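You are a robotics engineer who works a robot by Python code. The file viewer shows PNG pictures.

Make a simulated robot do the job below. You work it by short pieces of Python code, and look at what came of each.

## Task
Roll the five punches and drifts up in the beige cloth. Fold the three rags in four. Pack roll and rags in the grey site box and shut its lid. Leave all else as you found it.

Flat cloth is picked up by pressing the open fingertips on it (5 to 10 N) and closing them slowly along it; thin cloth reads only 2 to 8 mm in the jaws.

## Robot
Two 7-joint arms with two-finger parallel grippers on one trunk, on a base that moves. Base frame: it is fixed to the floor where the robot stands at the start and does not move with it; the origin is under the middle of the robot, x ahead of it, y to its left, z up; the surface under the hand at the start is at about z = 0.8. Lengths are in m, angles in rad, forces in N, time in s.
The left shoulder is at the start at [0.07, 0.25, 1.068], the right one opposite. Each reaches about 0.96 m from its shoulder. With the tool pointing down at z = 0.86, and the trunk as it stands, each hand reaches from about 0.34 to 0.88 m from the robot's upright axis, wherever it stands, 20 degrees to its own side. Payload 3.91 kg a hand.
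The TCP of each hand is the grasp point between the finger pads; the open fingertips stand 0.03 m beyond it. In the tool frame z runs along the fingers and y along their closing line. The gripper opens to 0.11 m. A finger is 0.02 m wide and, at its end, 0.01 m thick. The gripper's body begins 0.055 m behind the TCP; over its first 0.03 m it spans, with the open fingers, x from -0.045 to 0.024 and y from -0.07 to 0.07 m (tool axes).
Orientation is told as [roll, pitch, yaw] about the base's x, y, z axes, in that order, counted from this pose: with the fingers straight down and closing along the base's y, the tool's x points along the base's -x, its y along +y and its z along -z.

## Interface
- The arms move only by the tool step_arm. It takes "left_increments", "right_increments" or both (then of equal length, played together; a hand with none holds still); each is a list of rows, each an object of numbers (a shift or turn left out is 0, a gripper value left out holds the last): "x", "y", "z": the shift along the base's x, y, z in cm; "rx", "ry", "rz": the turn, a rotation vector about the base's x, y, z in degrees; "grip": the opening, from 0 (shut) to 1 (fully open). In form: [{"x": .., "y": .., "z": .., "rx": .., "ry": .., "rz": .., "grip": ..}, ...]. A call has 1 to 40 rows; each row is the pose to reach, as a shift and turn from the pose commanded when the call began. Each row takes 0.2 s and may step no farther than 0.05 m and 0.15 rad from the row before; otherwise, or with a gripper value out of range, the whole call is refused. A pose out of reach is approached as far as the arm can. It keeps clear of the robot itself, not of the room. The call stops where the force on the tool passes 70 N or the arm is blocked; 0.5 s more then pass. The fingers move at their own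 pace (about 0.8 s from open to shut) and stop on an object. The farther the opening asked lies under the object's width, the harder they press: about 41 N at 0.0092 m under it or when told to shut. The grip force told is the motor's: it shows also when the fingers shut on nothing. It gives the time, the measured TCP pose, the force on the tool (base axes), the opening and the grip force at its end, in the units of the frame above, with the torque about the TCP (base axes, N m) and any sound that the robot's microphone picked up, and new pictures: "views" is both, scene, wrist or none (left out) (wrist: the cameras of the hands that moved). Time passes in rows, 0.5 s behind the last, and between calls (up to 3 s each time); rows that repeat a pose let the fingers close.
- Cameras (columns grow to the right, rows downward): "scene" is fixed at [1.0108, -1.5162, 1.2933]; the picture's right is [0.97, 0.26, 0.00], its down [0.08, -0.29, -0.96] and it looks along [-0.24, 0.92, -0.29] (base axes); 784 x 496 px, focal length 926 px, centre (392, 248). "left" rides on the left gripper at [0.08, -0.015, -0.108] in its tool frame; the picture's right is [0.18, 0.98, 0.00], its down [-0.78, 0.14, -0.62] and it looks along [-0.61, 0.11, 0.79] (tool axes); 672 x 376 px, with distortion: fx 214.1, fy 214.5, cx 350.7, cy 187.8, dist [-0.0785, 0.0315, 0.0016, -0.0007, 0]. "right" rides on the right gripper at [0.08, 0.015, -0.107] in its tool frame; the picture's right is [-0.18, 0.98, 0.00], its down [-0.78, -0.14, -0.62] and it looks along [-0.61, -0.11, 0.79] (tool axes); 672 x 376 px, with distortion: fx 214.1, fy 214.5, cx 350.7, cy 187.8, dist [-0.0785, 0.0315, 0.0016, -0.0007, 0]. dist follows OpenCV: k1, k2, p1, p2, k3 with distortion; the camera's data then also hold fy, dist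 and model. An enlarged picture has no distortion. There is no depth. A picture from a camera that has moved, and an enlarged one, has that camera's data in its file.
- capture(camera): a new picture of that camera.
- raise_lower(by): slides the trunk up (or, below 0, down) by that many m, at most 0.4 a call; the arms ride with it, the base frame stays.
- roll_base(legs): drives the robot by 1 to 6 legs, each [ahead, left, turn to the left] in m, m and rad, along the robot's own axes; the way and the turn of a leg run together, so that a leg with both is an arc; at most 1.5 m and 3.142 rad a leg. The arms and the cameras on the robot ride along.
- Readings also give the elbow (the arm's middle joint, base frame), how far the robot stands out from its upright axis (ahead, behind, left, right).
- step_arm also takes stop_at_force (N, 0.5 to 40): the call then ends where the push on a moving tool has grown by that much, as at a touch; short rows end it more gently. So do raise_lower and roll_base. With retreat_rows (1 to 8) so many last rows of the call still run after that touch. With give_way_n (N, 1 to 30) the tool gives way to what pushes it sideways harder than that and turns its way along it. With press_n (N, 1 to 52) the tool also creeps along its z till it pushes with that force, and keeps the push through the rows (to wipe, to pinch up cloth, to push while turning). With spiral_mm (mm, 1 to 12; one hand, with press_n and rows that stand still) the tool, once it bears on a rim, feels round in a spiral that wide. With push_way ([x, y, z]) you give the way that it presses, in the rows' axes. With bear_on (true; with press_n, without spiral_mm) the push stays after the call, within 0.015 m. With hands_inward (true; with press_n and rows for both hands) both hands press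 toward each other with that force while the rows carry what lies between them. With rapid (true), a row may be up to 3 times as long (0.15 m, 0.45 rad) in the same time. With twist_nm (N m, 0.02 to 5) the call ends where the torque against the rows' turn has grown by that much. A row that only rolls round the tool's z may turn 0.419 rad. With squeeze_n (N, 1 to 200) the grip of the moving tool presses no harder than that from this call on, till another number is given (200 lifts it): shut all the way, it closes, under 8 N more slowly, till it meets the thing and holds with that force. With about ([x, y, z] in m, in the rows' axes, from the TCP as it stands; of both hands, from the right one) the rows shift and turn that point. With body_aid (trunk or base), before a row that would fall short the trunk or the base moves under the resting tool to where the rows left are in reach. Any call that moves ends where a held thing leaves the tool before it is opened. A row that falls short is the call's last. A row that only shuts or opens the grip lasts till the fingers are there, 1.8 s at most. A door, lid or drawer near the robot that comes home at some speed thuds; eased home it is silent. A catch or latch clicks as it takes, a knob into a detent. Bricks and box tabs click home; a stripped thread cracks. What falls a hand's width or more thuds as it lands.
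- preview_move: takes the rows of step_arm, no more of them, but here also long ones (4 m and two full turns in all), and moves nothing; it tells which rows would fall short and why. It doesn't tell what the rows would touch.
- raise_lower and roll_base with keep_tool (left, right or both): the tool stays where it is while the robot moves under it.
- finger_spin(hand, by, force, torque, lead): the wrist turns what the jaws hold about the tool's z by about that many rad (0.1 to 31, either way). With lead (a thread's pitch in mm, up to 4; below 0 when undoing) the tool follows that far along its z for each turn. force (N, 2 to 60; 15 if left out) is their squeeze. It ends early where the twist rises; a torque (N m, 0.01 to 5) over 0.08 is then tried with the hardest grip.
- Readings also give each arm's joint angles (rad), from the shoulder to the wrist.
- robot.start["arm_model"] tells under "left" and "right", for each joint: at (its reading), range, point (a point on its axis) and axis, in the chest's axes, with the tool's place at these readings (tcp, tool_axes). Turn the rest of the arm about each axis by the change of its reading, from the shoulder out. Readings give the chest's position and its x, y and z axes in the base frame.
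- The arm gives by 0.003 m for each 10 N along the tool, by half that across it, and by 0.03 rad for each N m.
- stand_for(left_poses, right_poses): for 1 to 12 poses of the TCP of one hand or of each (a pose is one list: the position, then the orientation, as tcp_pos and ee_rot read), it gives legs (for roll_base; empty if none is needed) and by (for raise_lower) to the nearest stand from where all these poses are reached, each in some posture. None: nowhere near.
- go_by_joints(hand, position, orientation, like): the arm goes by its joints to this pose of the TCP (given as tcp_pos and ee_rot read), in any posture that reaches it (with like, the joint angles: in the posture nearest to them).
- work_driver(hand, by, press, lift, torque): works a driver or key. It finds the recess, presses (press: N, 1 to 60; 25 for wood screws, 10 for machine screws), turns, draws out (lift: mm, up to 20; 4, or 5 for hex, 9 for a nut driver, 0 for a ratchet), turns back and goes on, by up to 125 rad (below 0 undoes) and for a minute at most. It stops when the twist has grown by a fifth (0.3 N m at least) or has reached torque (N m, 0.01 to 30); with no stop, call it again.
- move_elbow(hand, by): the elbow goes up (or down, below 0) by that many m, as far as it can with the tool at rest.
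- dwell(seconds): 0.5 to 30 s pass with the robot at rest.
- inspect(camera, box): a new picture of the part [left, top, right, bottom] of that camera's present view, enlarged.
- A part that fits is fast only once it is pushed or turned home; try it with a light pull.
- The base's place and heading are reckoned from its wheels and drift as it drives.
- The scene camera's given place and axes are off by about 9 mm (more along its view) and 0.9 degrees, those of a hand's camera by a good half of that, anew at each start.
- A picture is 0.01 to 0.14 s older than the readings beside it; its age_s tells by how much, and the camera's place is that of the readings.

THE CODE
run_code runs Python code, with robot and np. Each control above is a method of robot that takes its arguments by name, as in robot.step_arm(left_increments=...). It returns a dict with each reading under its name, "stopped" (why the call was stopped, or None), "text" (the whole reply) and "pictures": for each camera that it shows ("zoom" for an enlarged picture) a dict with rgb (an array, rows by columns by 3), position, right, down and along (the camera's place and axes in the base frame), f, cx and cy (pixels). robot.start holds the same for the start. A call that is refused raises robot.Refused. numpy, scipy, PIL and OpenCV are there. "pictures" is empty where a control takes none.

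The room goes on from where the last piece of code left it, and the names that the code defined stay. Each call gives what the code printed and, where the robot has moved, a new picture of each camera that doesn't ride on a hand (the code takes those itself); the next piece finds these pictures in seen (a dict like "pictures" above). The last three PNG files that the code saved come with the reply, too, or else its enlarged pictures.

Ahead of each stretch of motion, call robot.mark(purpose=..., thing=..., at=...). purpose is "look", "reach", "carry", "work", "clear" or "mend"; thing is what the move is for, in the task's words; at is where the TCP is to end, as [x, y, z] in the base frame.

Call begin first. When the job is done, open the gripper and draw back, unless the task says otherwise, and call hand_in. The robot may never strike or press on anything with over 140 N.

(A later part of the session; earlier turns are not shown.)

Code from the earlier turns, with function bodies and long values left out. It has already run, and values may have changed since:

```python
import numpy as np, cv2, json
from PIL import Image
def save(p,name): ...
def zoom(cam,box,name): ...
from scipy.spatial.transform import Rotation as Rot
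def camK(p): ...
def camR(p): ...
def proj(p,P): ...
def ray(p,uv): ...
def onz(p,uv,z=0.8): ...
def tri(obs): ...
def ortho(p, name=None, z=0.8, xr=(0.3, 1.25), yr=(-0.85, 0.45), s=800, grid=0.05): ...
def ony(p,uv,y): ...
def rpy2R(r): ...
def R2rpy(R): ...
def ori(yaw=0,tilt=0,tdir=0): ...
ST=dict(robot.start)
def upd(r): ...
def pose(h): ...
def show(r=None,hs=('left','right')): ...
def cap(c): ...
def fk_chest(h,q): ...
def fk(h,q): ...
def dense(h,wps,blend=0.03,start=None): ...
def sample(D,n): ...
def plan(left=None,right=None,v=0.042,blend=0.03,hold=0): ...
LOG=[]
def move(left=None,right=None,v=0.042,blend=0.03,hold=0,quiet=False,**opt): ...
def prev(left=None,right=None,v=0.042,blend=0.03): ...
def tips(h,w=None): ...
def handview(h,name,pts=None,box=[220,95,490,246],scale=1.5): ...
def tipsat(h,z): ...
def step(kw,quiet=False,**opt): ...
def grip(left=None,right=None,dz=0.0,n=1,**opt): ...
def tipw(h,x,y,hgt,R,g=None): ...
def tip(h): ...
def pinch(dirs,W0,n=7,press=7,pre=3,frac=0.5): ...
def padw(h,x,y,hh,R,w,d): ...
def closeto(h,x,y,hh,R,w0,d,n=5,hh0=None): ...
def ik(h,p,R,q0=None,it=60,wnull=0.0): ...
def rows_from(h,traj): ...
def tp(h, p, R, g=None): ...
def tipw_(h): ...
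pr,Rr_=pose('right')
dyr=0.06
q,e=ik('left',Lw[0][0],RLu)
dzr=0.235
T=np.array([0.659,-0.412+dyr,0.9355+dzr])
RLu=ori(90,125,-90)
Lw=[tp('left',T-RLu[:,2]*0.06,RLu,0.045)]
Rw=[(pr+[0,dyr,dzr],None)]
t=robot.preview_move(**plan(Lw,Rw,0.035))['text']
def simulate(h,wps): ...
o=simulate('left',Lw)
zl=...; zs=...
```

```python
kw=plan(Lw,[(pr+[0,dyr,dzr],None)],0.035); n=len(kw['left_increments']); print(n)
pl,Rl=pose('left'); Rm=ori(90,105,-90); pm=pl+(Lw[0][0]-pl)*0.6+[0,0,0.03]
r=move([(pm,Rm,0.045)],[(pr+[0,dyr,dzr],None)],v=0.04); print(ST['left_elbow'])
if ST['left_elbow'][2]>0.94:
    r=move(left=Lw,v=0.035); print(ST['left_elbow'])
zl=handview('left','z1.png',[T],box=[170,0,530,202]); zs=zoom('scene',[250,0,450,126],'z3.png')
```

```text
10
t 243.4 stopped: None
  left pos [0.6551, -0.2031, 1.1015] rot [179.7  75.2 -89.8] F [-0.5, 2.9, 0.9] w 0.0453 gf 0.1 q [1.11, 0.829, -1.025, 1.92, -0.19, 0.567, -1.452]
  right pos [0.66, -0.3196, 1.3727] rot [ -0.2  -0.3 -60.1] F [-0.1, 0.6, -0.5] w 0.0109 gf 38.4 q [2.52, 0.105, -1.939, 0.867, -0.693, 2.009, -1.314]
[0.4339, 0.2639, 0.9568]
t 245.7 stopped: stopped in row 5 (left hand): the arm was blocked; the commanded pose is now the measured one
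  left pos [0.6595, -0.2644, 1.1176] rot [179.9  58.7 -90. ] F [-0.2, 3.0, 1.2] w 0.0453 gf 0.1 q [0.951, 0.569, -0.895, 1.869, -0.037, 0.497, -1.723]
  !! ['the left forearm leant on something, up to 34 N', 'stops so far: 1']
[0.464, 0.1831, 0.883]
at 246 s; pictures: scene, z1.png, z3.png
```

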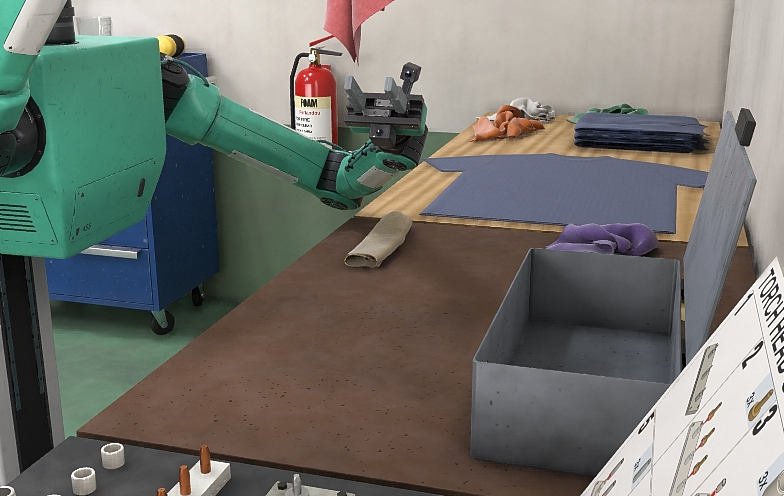

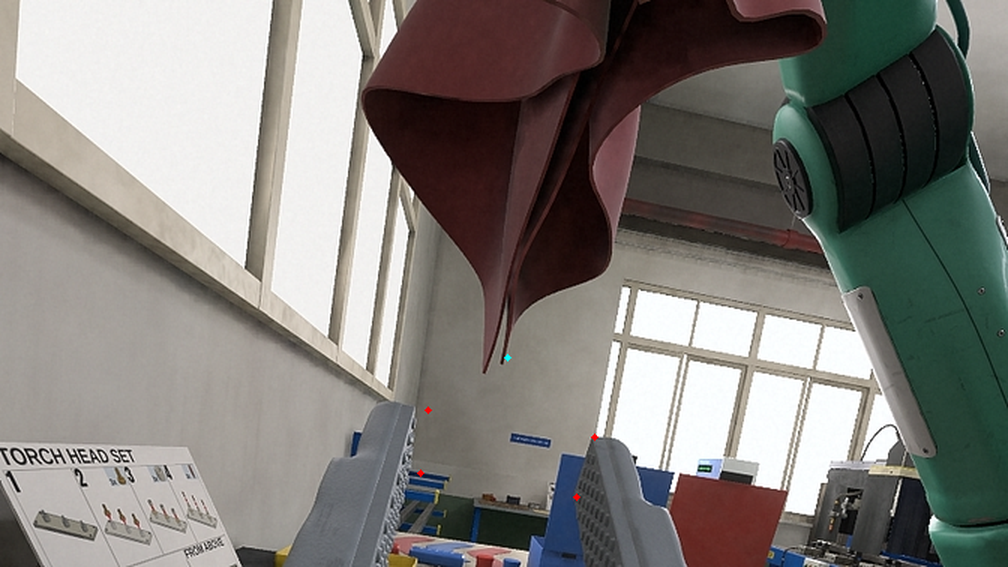

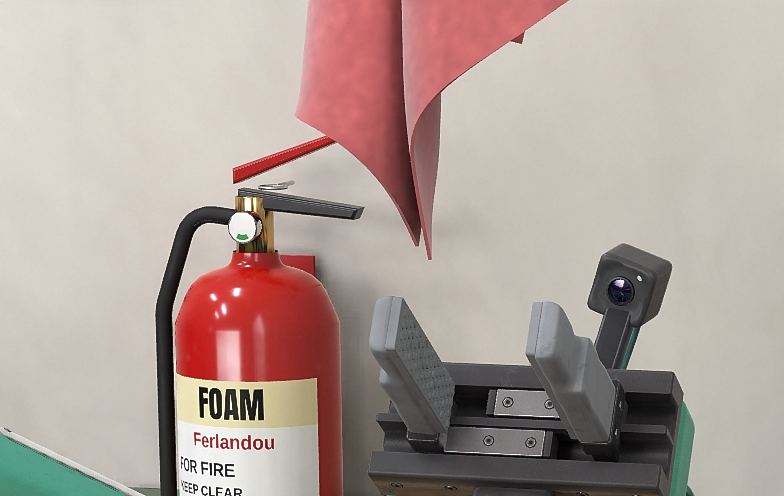

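```python
robot.mark(purpose='mend',thing='left elbow off the bench',at=ST['left_tcp_pos'])
r=upd(robot.move_elbow(hand='left',by=0.15)); show(r); print(r['left_elbow']); print(r['text'].split('\n')[-3:])
zl=handview('left','z1.png',[T],box=[250,70,450,182]); zs=zoom('scene',[300,20,420,96],'z3.png')
```

```text
t 248.2 stopped: None
  left pos [0.6594, -0.2642, 1.1181] rot [-180.    58.6  -89.9] F [-0.4, 2.9, 1.2] w 0.0453 gf 0.1 q [1.421, 0.716, -1.517, 1.869, 0.867, 0.684, -2.447]
  right pos [0.6598, -0.3202, 1.373] rot [ -0.1  -0.3 -60.1] F [-0.2, 0.5, -0.7] w 0.0109 gf 38.8 q [2.52, 0.106, -1.937, 0.871, -0.693, 2.009, -1.311]
[0.4869, 0.228, 1.028]
['chest position: [0.1087, -0.2684, 1.0734]', 'chest axes: [[1.0, -0.002, -0.0038], [0.002, 1.0, -0.0005], [0.0038, 0.0005, 1.0]]', 'stops so far: 1']
at 248 s; pictures: scene, z1.png, z3.png
```

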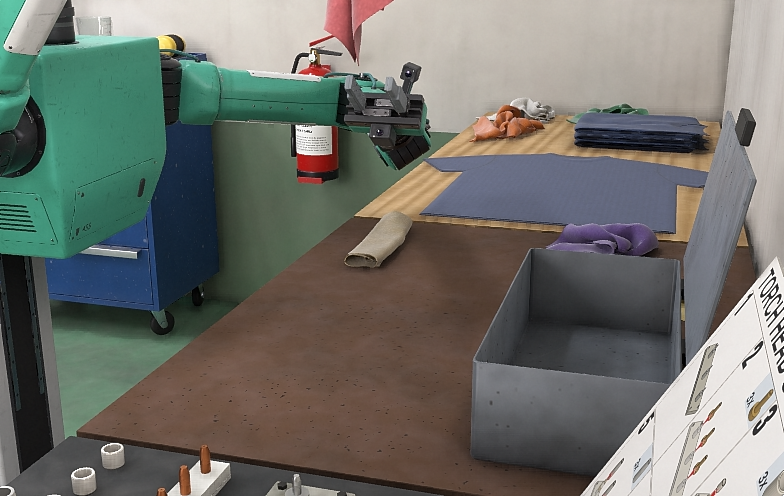

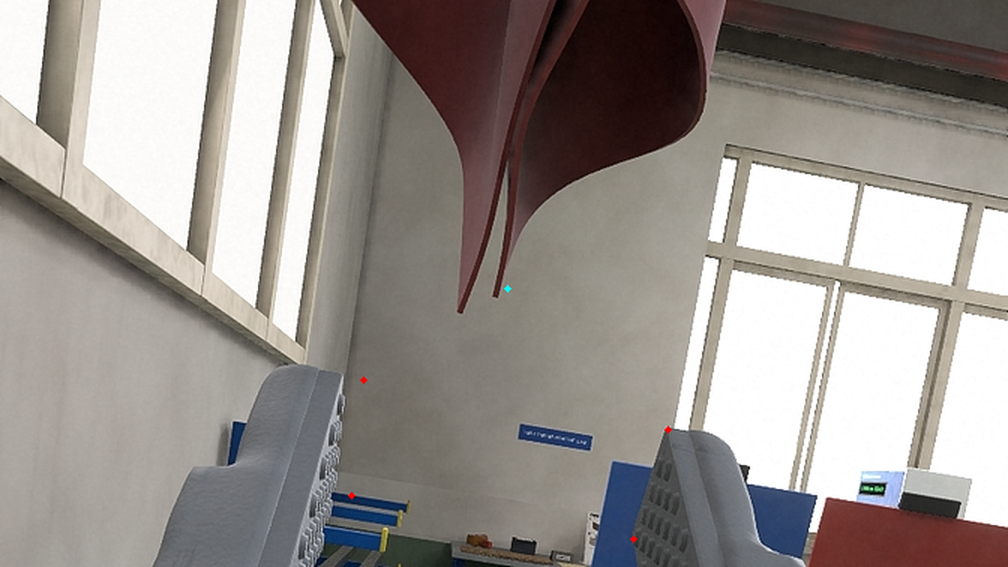

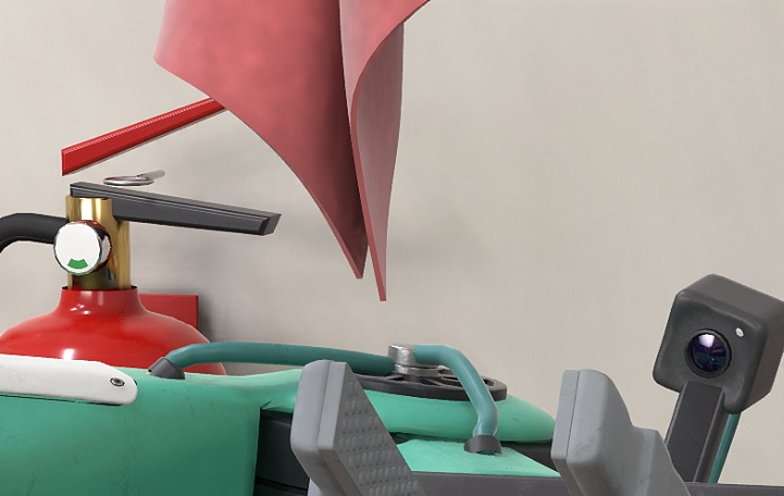

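```python
tt=tips('left'); print(tt); pj=proj(zs,tt); print(pj)
off=((np.array([345,363])-pj[2])+(np.array([563,370])-pj[0]))/2; print(off)
for a,b in (((461,312),(383,300)),((496,297),(360,277))):
    print(tri([(zl,np.array(a)/1.5),(zs,np.array(b)-off)]))
print(T)
def safe(h,wps,zmin=0.90):
    o=simulate(h,wps); bad=[x for x in o if x[2][3,2]<zmin and x[2][3,0]>0.36]
    return len(bad)==0, np.round(min(x[2][3,2] for x in o),3), np.round(o[-1][0],2), round(max(x[1] for x in o),4)
def check(Lw=None,Rw=None,v=0.042,blend=0.03):
    t=robot.preview_move(**plan(Lw,Rw,v,blend))['text']; ok='every row' in t
    if not ok: print(t)
    for h,w in (('left',Lw),('right',Rw)):
        if w:
            s=safe(h,w); ok=ok and s[0]
            if not s[0] or s[1]<0.97: print(h,'elbow',s)
    return ok
def go(Lw=None,Rw=None,v=0.042,blend=0.03,**opt):
    assert check(Lw,Rw,v,blend),'not moved'
    return move(Lw,Rw,v,blend,**opt)
```

```text
[[ 0.6821 -0.2846  1.1423]
 [ 0.6821 -0.295   1.1252]
 [ 0.6368 -0.2846  1.1423]
 [ 0.6368 -0.295   1.1252]]
[[583.8693 380.0889]
 [571.1307 468.642 ]
 [376.205  373.6172]
 [362.8252 461.3796]]
[-26.0371 -10.3531]
(array([ 0.6673, -0.3621,  1.1649]), [0.0006643710189032535, 0.0006643710189034065])
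(array([ 0.6607, -0.3555,  1.1684]), [0.0004989062676146544, 0.0004989062676147848])
[ 0.659  -0.352   1.1705]
at 248 s; pictures: none, as the robot has not moved
```

```python
_,Rl=pose('left')
robot.mark(purpose='reach',thing='pink rag, two corners',at=[0.663,-0.34,1.17])
r=go([tp('left',[0.663,-0.366,1.185],Rl,0.04)],v=0.025); print(ST['left_elbow'])
zl=handview('left','z1.png',None,box=[250,70,450,202]); zs=zoom('scene',[300,0,420,76],'z3.png')
```

```text
t 249.8 stopped: None
  left pos [0.6635, -0.3408, 1.1695] rot [179.9  58.6 -90.1] F [-0.3, 3.1, 1.1] w 0.0403 gf 0.0 q [1.468, 0.532, -1.438, 1.803, 0.969, 0.534, -2.512]
  !! ['stops so far: 1']
[0.5291, 0.1659, 1.038]
at 250 s; pictures: scene, z1.png, z3.png
```

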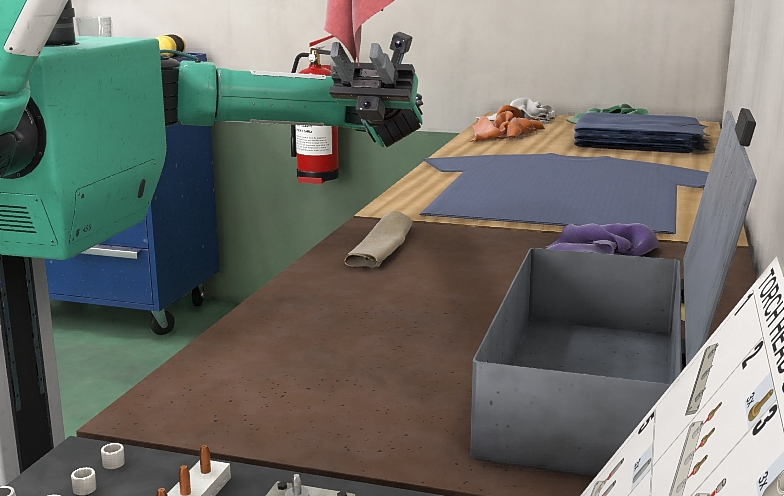

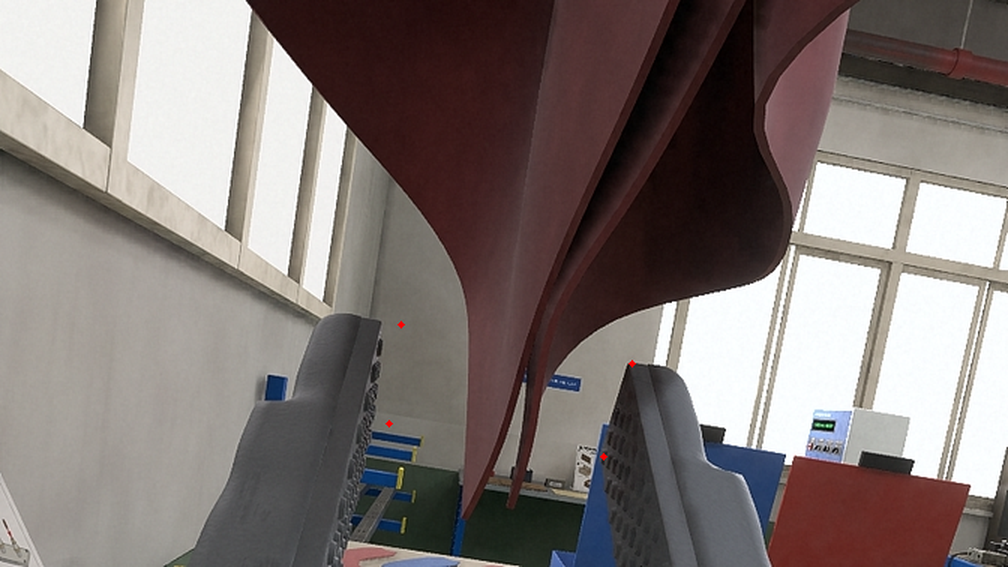

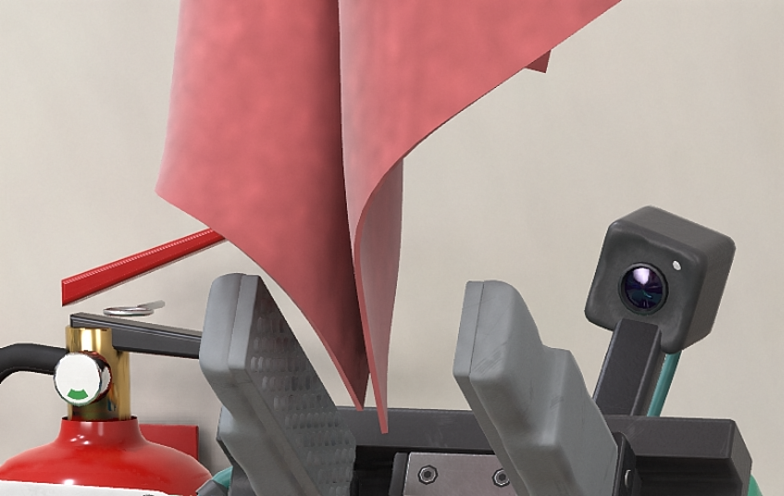

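```python
def step(kw,quiet=False,**opt):
    r=upd(robot.step_arm(**kw,**opt)); LOG.append(r['text'])
    if not quiet: show(r,[k.split('_')[0] for k in kw])
    extra=[l for l in r['text'].split('\n') if not any(l.startswith(s) for s in('t:','left_','right_','trunk travel','robot x','stands out','chest','at ','left joints allow','right joints allow','stopped in row','stops so far'))]
    if extra: print('  !!',extra)
    return r
r=grip(left=0,n=1)
zl=handview('left','z1.png',None,box=[250,70,450,202])
if r['left_grip_width']>0.001:
    # bring the two corners round to the top, so the rag does not fall over the left hand
    pr,Rr_=pose('right')
    Lw=[tp('left',[0.66,-0.31,1.22],ori(90,80,-90)),tp('left',[0.66,-0.24,1.22],ori(90,35,-90))]
    Rw=[tp('right',[0.66,-0.42,1.30],ori(-70,10,90)),tp('right',[0.66,-0.39,1.22],ori(-85,35,90))]
    print(check(Lw,Rw))
```

```text
t 251.0 stopped: None
  left pos [0.6628, -0.3405, 1.1692] rot [179.7  58.6 -90.2] F [-0.4, 3.1, 1.2] w 0.0025 gf 41.1 q [1.466, 0.532, -1.436, 1.806, 0.972, 0.532, -2.513]
True
at 252 s; pictures: scene, z1.png
```

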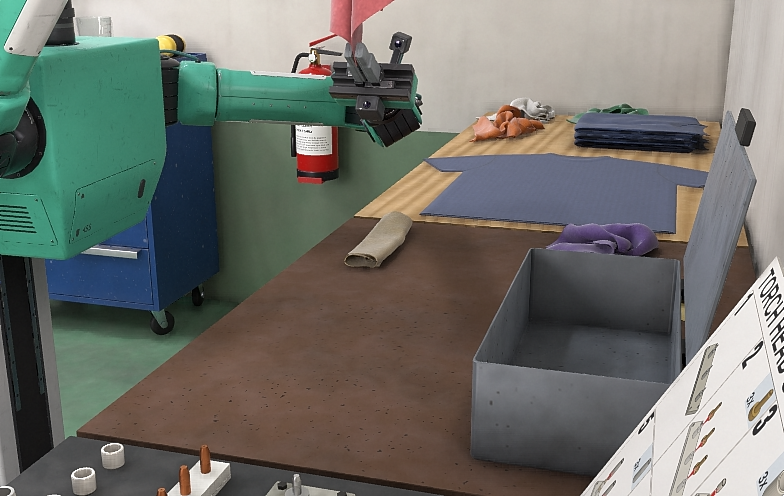

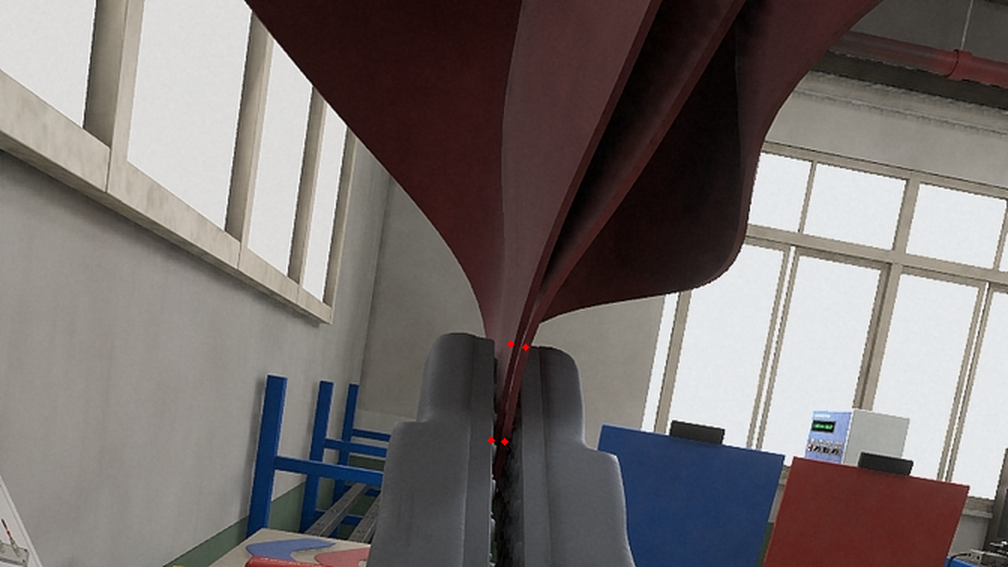

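```python
Lw=[tp('left',[0.66,-0.31,1.20],ori(90,80,-90)),tp('left',[0.66,-0.25,1.19],ori(90,25,-90))]
Rw=[tp('right',[0.66,-0.42,1.27],ori(-70,10,90)),tp('right',[0.66,-0.40,1.17],ori(-85,35,90))]
robot.mark(purpose='work',thing='pink rag',at=Lw[-1][0].tolist())
r=go(Lw,Rw,v=0.04); print(ST['left_elbow'])
r=go(None,[tp('right',[0.66,-0.415,1.18],ori(-85,38,90),0.05),tp('right',[0.66,-0.46,1.10],ori(-90,65,90),0.05)],v=0.03,hold=2)
zl=handview('left','z1.png',None,box=[170,0,530,230]); zr=handview('right','z2.png',None,box=[170,0,530,230]); zs=zoom('scene',[230,20,480,300],'z3.png')
```

```text
t 255.9 stopped: None
  left pos [0.661, -0.2376, 1.2164] rot [ 0.1 24.9 89.9] F [-0.2, 0.2, 0.2] w 0.0025 gf 40.9 q [2.585, 0.339, -2.243, 1.491, -0.309, 1.223, -0.846]
  right pos [0.6598, -0.4175, 1.1951] rot [  3.5  34.6 -84. ] F [0.5, 0.8, -0.2] w 0.0105 gf 38.0 q [2.407, 0.735, -2.016, 1.634, -0.545, 1.264, -0.902]
[0.3879, 0.099, 1.3911]
t 258.1 stopped: None
  right pos [0.6602, -0.4869, 1.1116] rot [  0.   65.3 -90.2] F [0.6, 0.2, 0.0] w 0.0496 gf 0.0 q [2.096, 1.094, -1.934, 1.782, -0.307, 1.016, -1.204]
at 259 s; pictures: scene, z1.png, z2.png, z3.png
```

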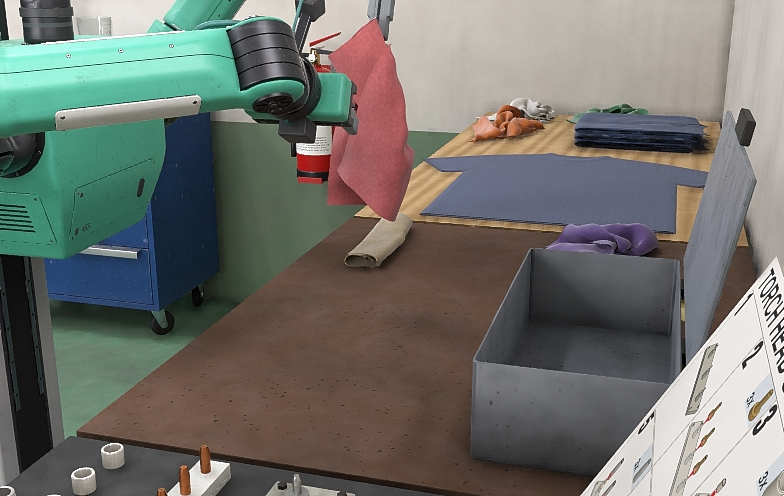

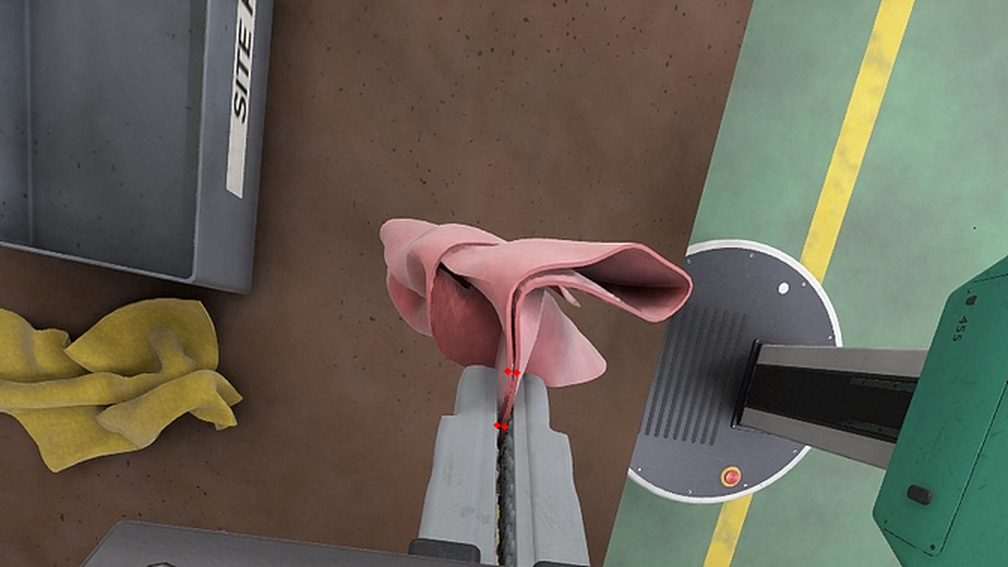

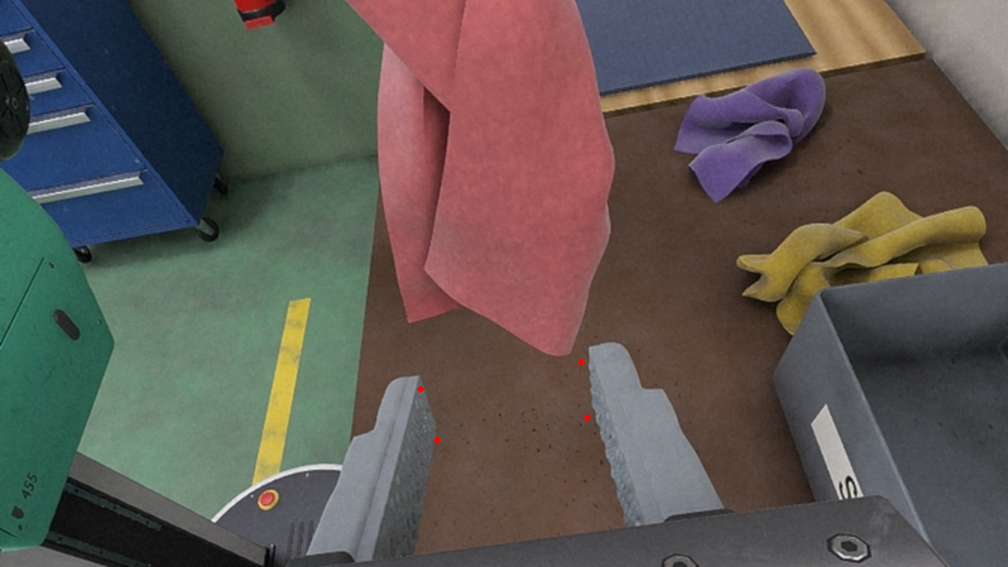

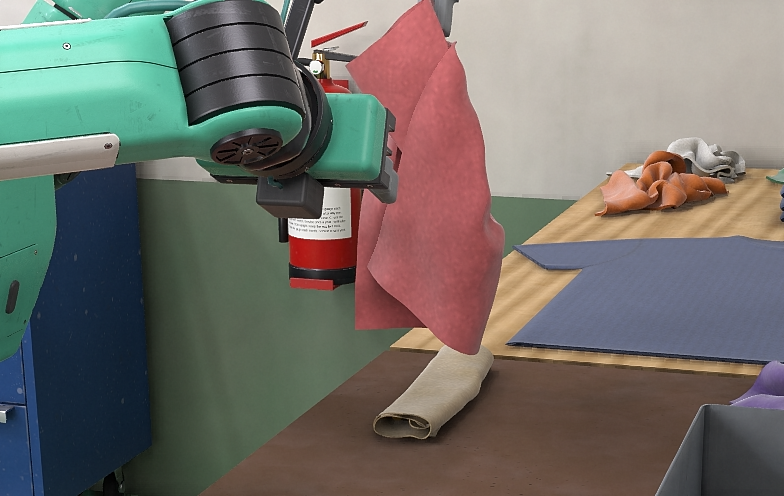

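```python
SOFF=np.array([-4.0,-1.6])  # scene picture offset in full-frame pixels, from the fingertips
def sc(z,uv): return np.array(uv,float)-SOFF*z['f']/925.5
M,e=tri([(zl,np.array((692,285))/1.5),(zs,sc(zs,(347,63)))]); A=tipw_('left'); print(M,e,A,M-A)
K,e=tri([(zl,np.array((520,280))/1.5),(zs,sc(zs,(420,2)))]); print(K,e)
Rz=Rot.from_euler('z',80,degrees=True).as_matrix(); _,Rl=pose('left')
A2=np.array([0.64,-0.30,1.16]); M2=A2+Rz@(M-A); print(M2)
Lw=[tp('left',A2,Rz@Rl)]
RRm=ori(-100,50,80); Rw=[tp('right',M2-RRm[:,2]*0.07,RRm,0.055)]
print(check(Lw,Rw))
```

```text
[ 0.6042 -0.2965  1.1708] [0.0025286096292543524, 0.0025286096292543563] [ 0.6607 -0.2506  1.1894] [-0.0566 -0.0459 -0.0186]
[ 0.663  -0.2835  1.2154] [0.0014324222244843962, 0.0014324222244843008]
[ 0.6753 -0.3637  1.1414]
True
at 263 s; pictures: scene
```

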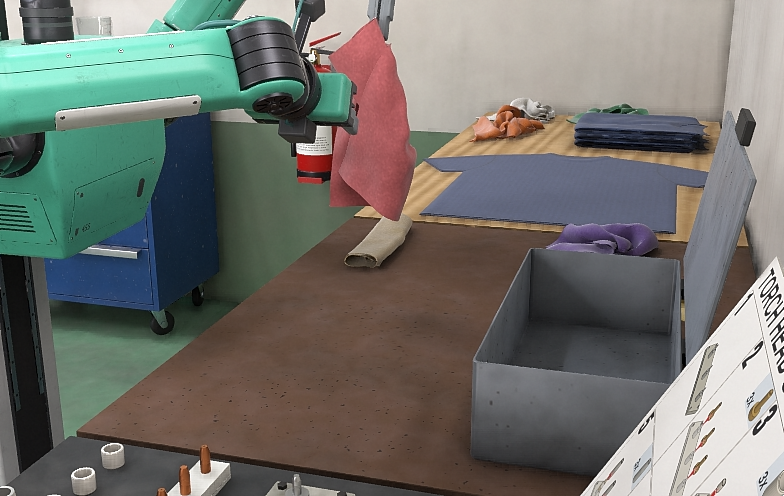

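```python
p=cap('scene'); save(p['rgb'],'s.png') if False else None
```

```text
at 263 s; pictures: none, as the robot has not moved
```

```python
show()
p=cap('scene'); Image.fromarray(p['rgb']).resize((1568,992),Image.LANCZOS).save('s.png')
pr=cap('right'); Image.fromarray(pr['rgb']).resize((1344,752),Image.LANCZOS).save('r.png')
pl=cap('left'); Image.fromarray(pl['rgb']).resize((1344,752),Image.LANCZOS).save('l.png')
print(Lw,Rw,M2)
```

```text
t 258.1 stopped: None
  left pos [0.6608, -0.238, 1.2166] rot [ 0.1 24.9 89.9] F [-0.1, 1.0, 0.2] w 0.0025 gf 40.5 q [2.585, 0.339, -2.243, 1.492, -0.309, 1.223, -0.846]
  right pos [0.6602, -0.4869, 1.1116] rot [  0.   65.3 -90.2] F [0.6, 0.2, 0.0] w 0.0496 gf 0.0 q [2.096, 1.094, -1.934, 1.782, -0.307, 1.016, -1.204]
[(array([ 0.6276, -0.2978,  1.1872]), array([[ 0.8932, -0.1758,  0.4138],
       [-0.1592, -0.9844, -0.0747],
       [ 0.4205,  0.0009, -0.9073]]), None)] [(array([ 0.662 , -0.4391,  1.2057]), array([[ 0.1116,  0.9848,  0.133 ],
       [ 0.633 , -0.1736,  0.7544],
       [ 0.766 ,  0.    , -0.6428]]), 0.055)] [ 0.6753 -0.3637  1.1414]
at 263 s; pictures: s.png, r.png, l.png
```

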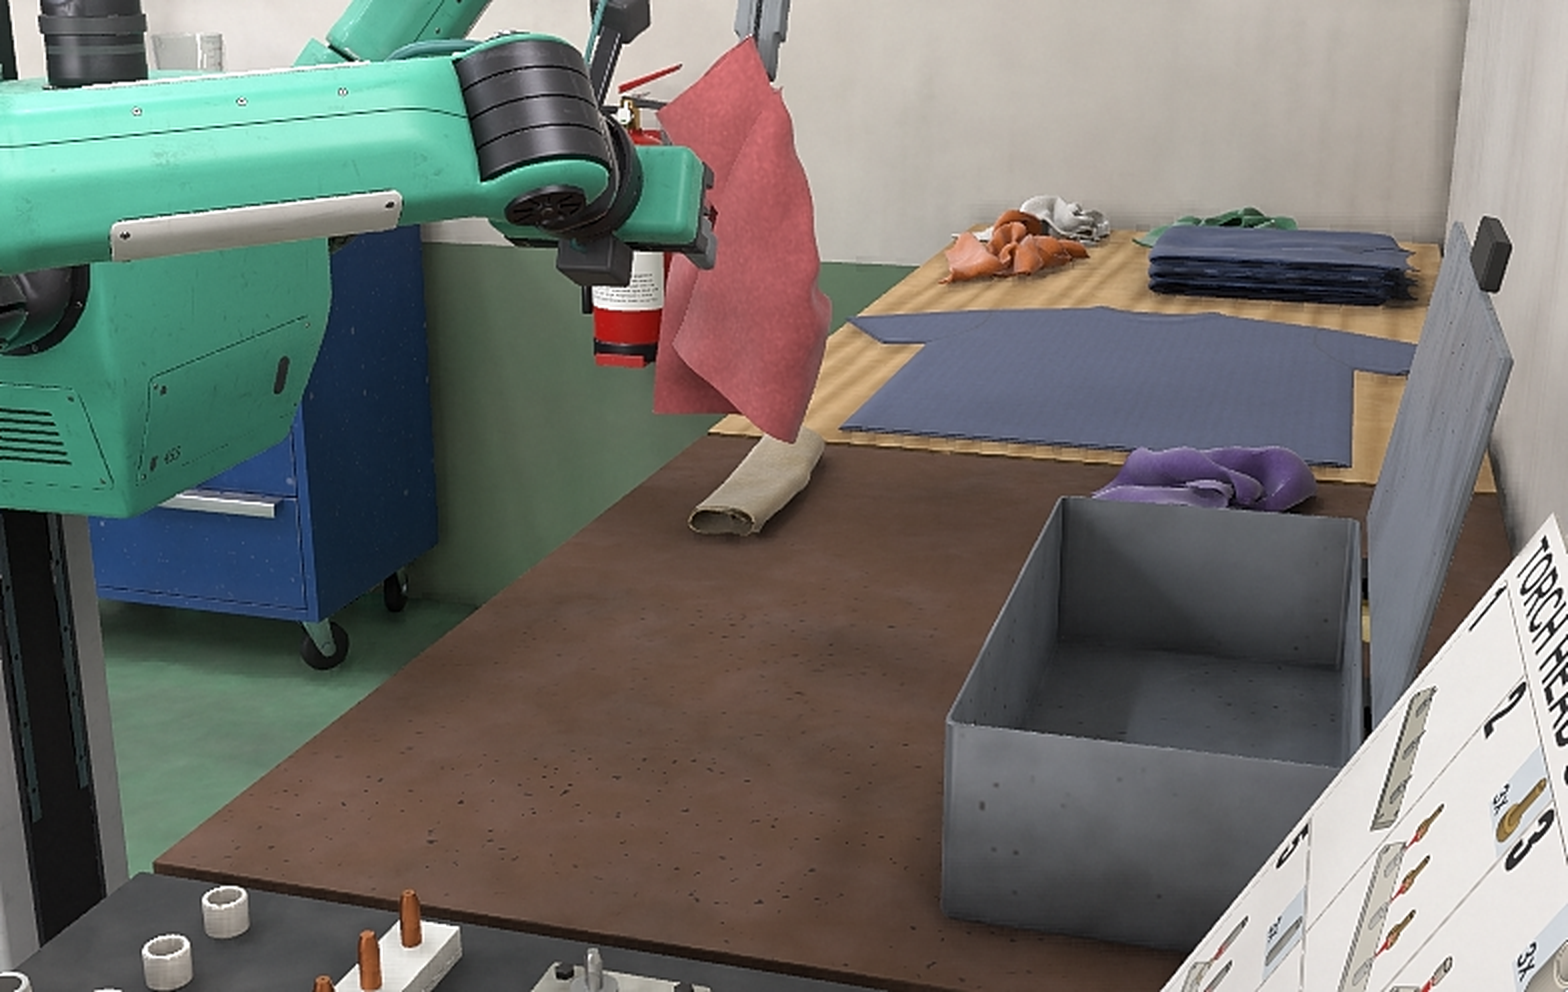

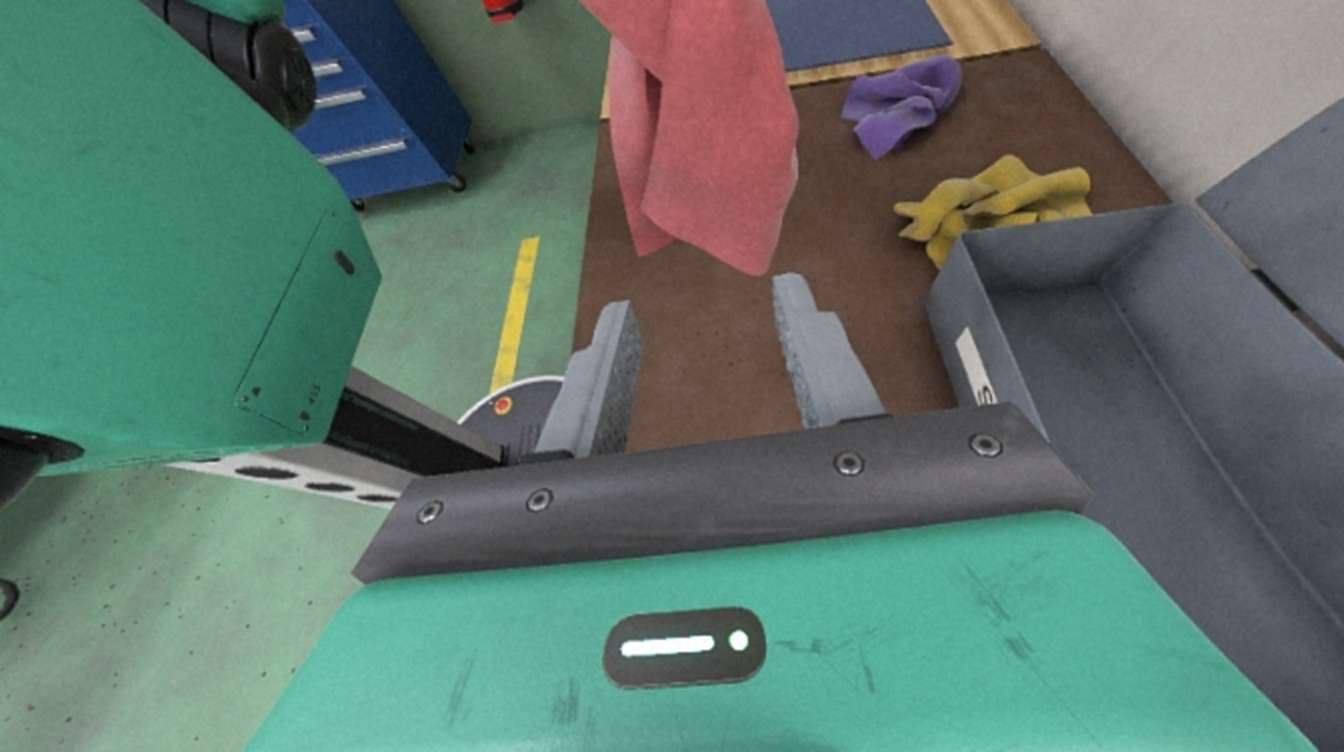

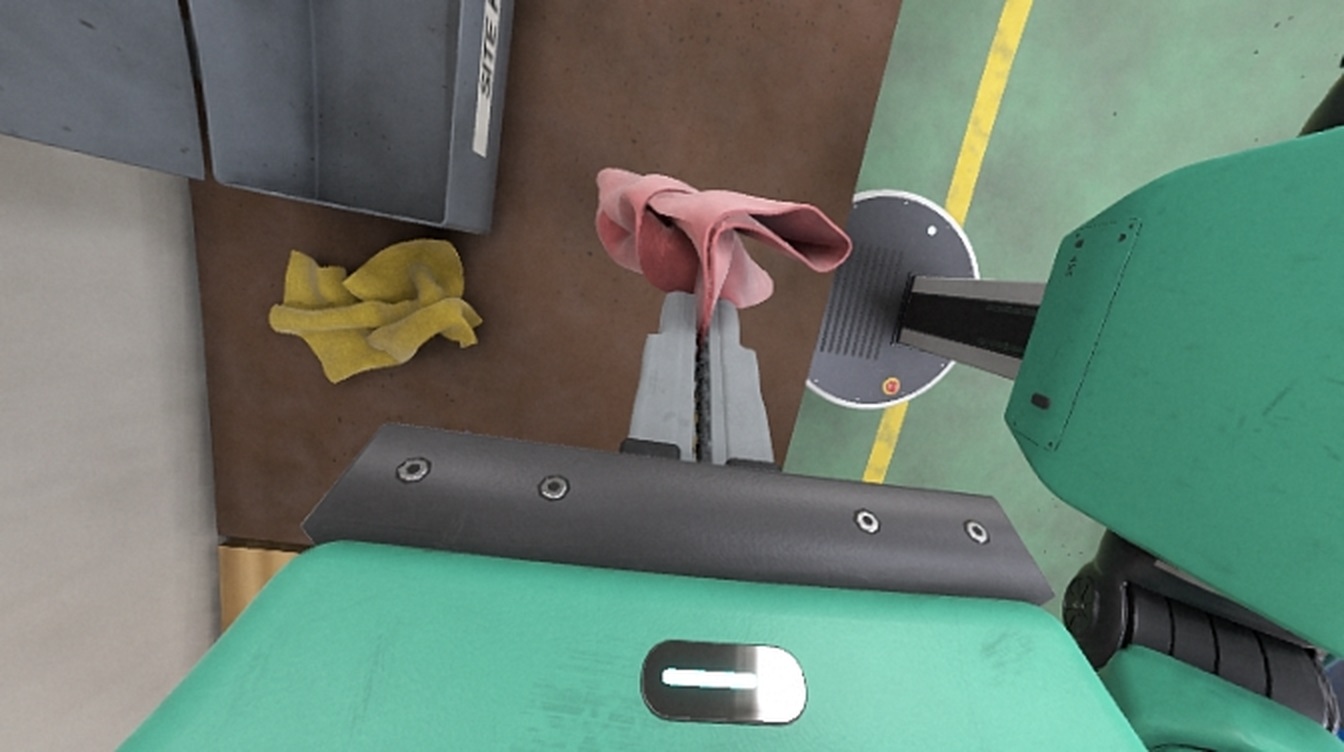

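```python
robot.mark(purpose='reach',thing='pink rag',at=[float(v) for v in Rw[-1][0]])
r=go(Lw,Rw,v=0.035)
print(tipw_('left'),tipw_('right'))
zs=zoom('scene',[270,0,470,240],'s.png')
zl=handview('left','l.png',pts=np.array([M2]),box=[200,40,500,220])
zr=handview('right','r.png',pts=np.array([M2]),box=[200,60,500,240])
```

```text
t 266.8 stopped: None
  left pos [0.6278, -0.2979, 1.1876] rot [  0.   24.7 169.6] F [0.3, 0.3, -0.5] w 0.0025 gf 40.9 q [2.642, 0.197, -2.072, 1.702, -0.918, 1.136, 1.047]
  right pos [0.6626, -0.4394, 1.2057] rot [  0.3  50.  -99.5] F [0.5, 0.5, 0.0] w 0.0546 gf 0.0 q [2.416, 0.89, -2.032, 1.73, -0.478, 1.033, -0.766]
[ 0.6401 -0.3002  1.1603] [ 0.6666 -0.4168  1.1864]
at 267 s; pictures: scene, s.png, l.png, r.png
```

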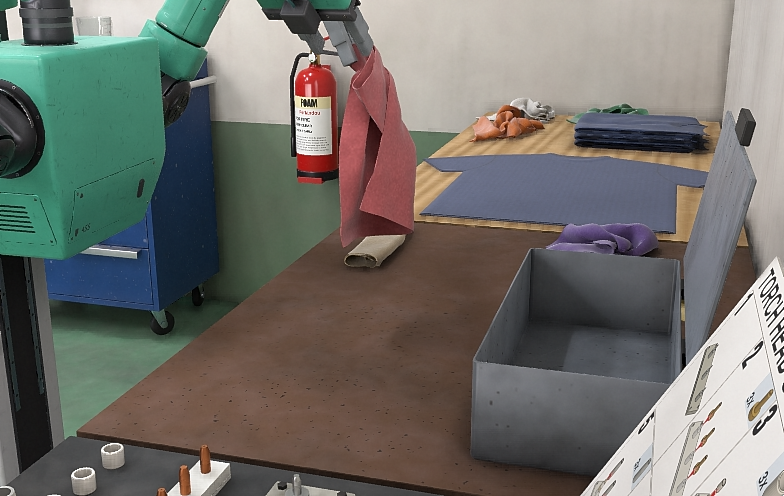

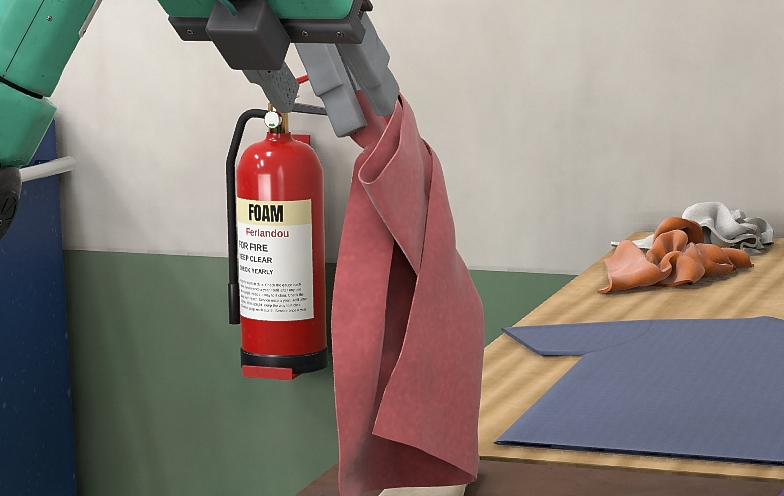

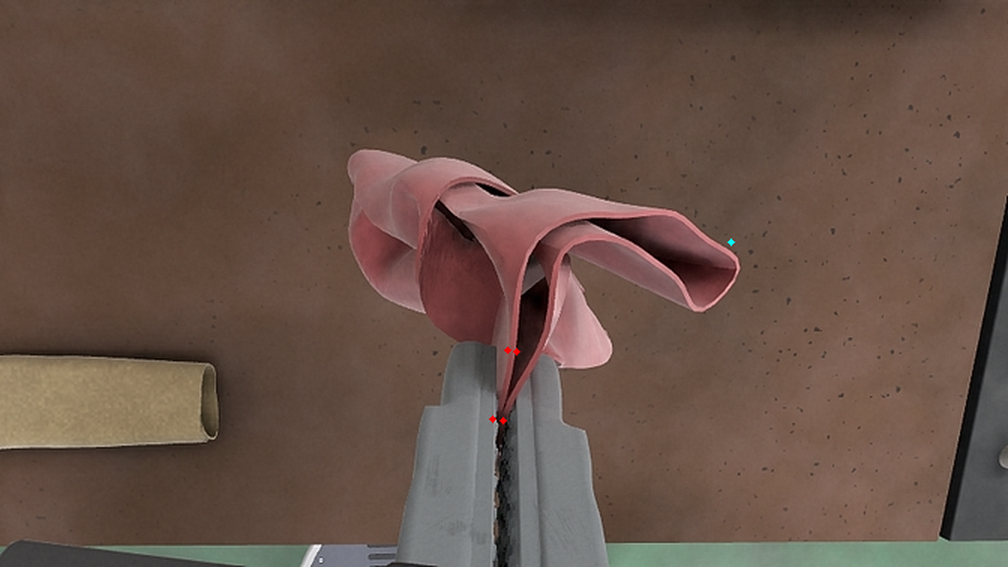

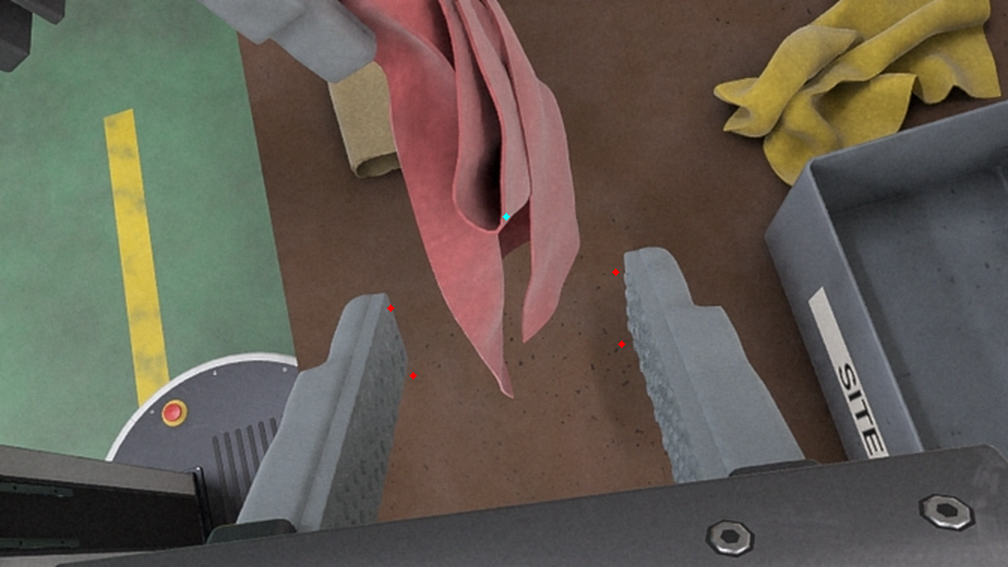

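```python
for ul,ur,us in [((738,270),(497,231),(372,183)),((700,310),(457,205),(359,175)),((720,292),(477,226),(365,181))]:
    print(tri([(zl,np.array(ul)/1.5),(zr,np.array(ur)/1.5)]), tri([(zl,np.array(ul)/1.5),(zr,np.array(ur)/1.5),(zs,sc(zs,us))]))
print(tips('left'),tips('right'))
```

```text
(array([ 0.6695, -0.3669,  1.1398]), [0.001654952822558432, 0.0016549528225583638]) (array([ 0.6699, -0.3667,  1.1371]), [0.002307477783608285, 0.0017692088837452066, 0.0012190191479833161])
(array([ 0.6592, -0.3552,  1.1437]), [0.0018516461534949095, 0.001851646153494821]) (array([ 0.659 , -0.3551,  1.1405]), [0.0021093439438748932, 0.0025258051023215786, 0.001283760182560536])
(array([ 0.6636, -0.3624,  1.1391]), [0.0015718937637912399, 0.0015718937637915799]) (array([ 0.664 , -0.3622,  1.1373]), [0.0020926577123064408, 0.001459131587345627, 0.0009891201289025007])
[[ 0.6493 -0.3006  1.1645]
 [ 0.6314 -0.2973  1.1562]
 [ 0.6488 -0.303   1.1645]
 [ 0.631  -0.2998  1.1562]] [[ 0.6407 -0.4058  1.194 ]
 [ 0.6386 -0.4185  1.1787]
 [ 0.6945 -0.415   1.1942]
 [ 0.6924 -0.4277  1.1788]]
at 267 s; pictures: none, as the robot has not moved
```

```python
M3=np.array([0.665,-0.362,1.139]); RRm=pose('right')[1]
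T=M3+RRm[:,2]*0.019+RRm[:,0]*0.008
Rw=[tp('right',T-RRm[:,2]*0.03,RRm,0.05),tp('right',T,RRm,0.04)]
print(T,check(None,Rw,v=0.03))
robot.mark(purpose='reach',thing='pink rag',at=[float(v) for v in Rw[-1][0]])
r=go(None,Rw,v=0.03)
zs=zoom('scene',[270,0,470,240],'s.png')
zl=handview('left','l.png',pts=tips('right'),box=[200,40,500,220])
zr=handview('right','r.png',pts=np.array([M3]),box=[200,60,500,240])
```

```text
[ 0.6684 -0.3426  1.1329] True
t 268.8 stopped: None
  right pos [0.6644, -0.365, 1.1522] rot [  0.   50.1 -99.7] F [0.6, 0.3, -0.1] w 0.0397 gf 0.0 q [2.342, 0.778, -2.047, 1.82, -0.513, 0.812, -0.717]
at 269 s; pictures: scene, s.png, l.png, r.png
```

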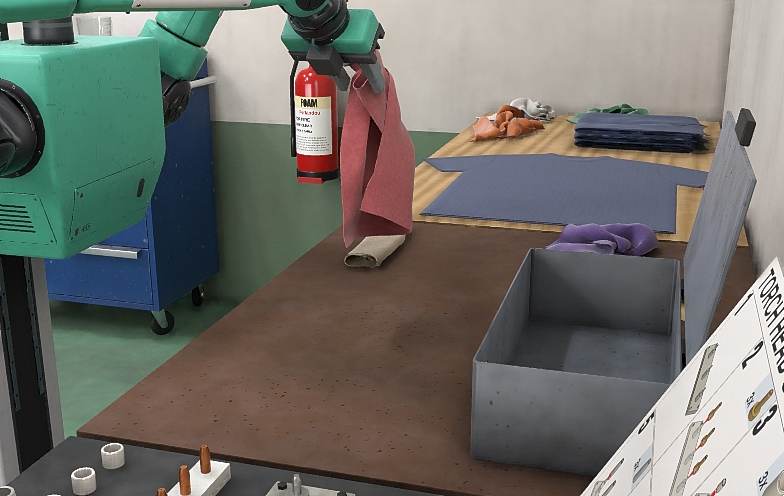

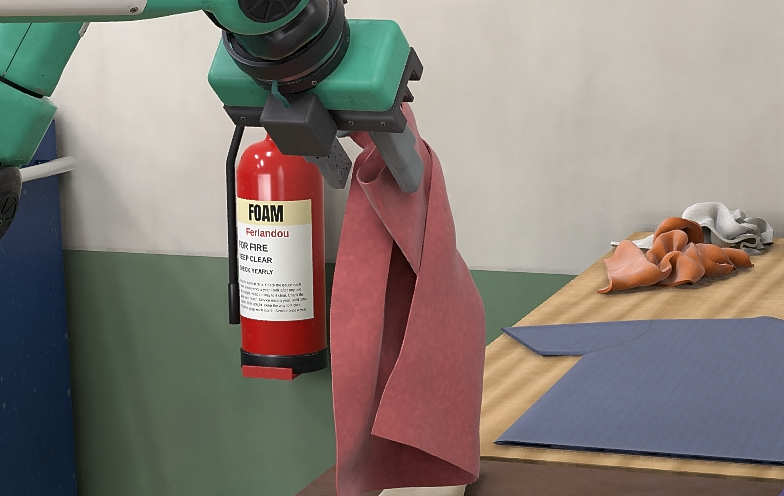

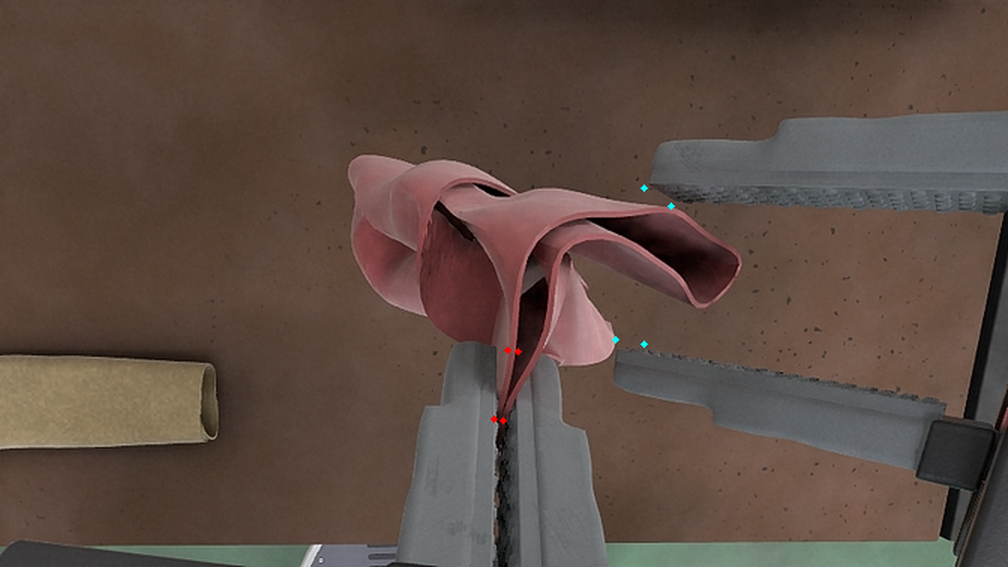

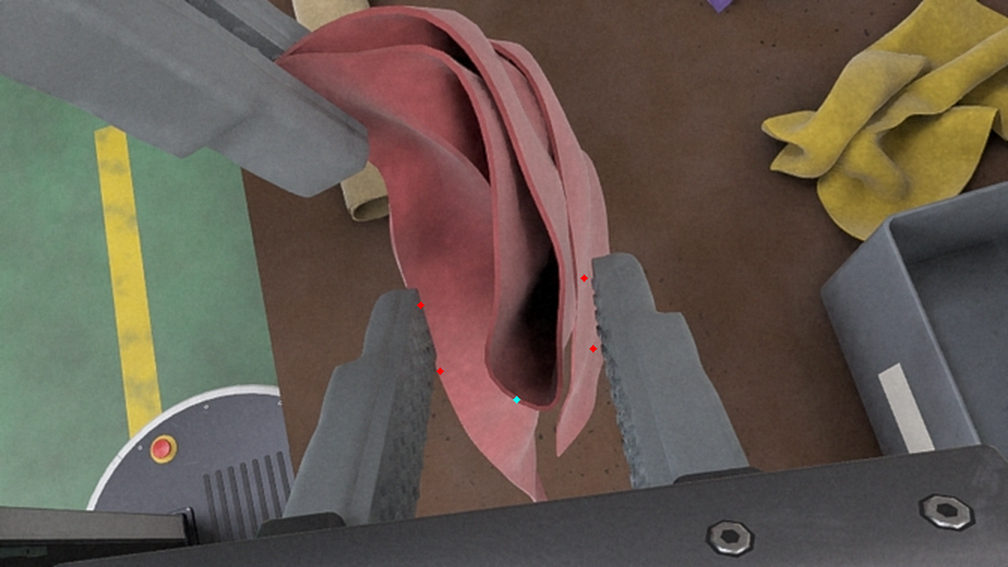

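```python
r=grip(right=0.0,n=2)
zs=zoom('scene',[270,0,470,240],'s.png')
zl=handview('left','l.png',box=[200,40,500,220])
zr=handview('right','r.png',box=[200,60,500,240])
```

```text
t 269.9 stopped: None
  right pos [0.6643, -0.3653, 1.1526] rot [  0.1  49.7 -99.6] F [0.3, 0.2, -0.2] w 0.0025 gf 41.0 q [2.346, 0.777, -2.049, 1.819, -0.517, 0.817, -0.714]
at 271 s; pictures: scene, s.png, l.png, r.png
```

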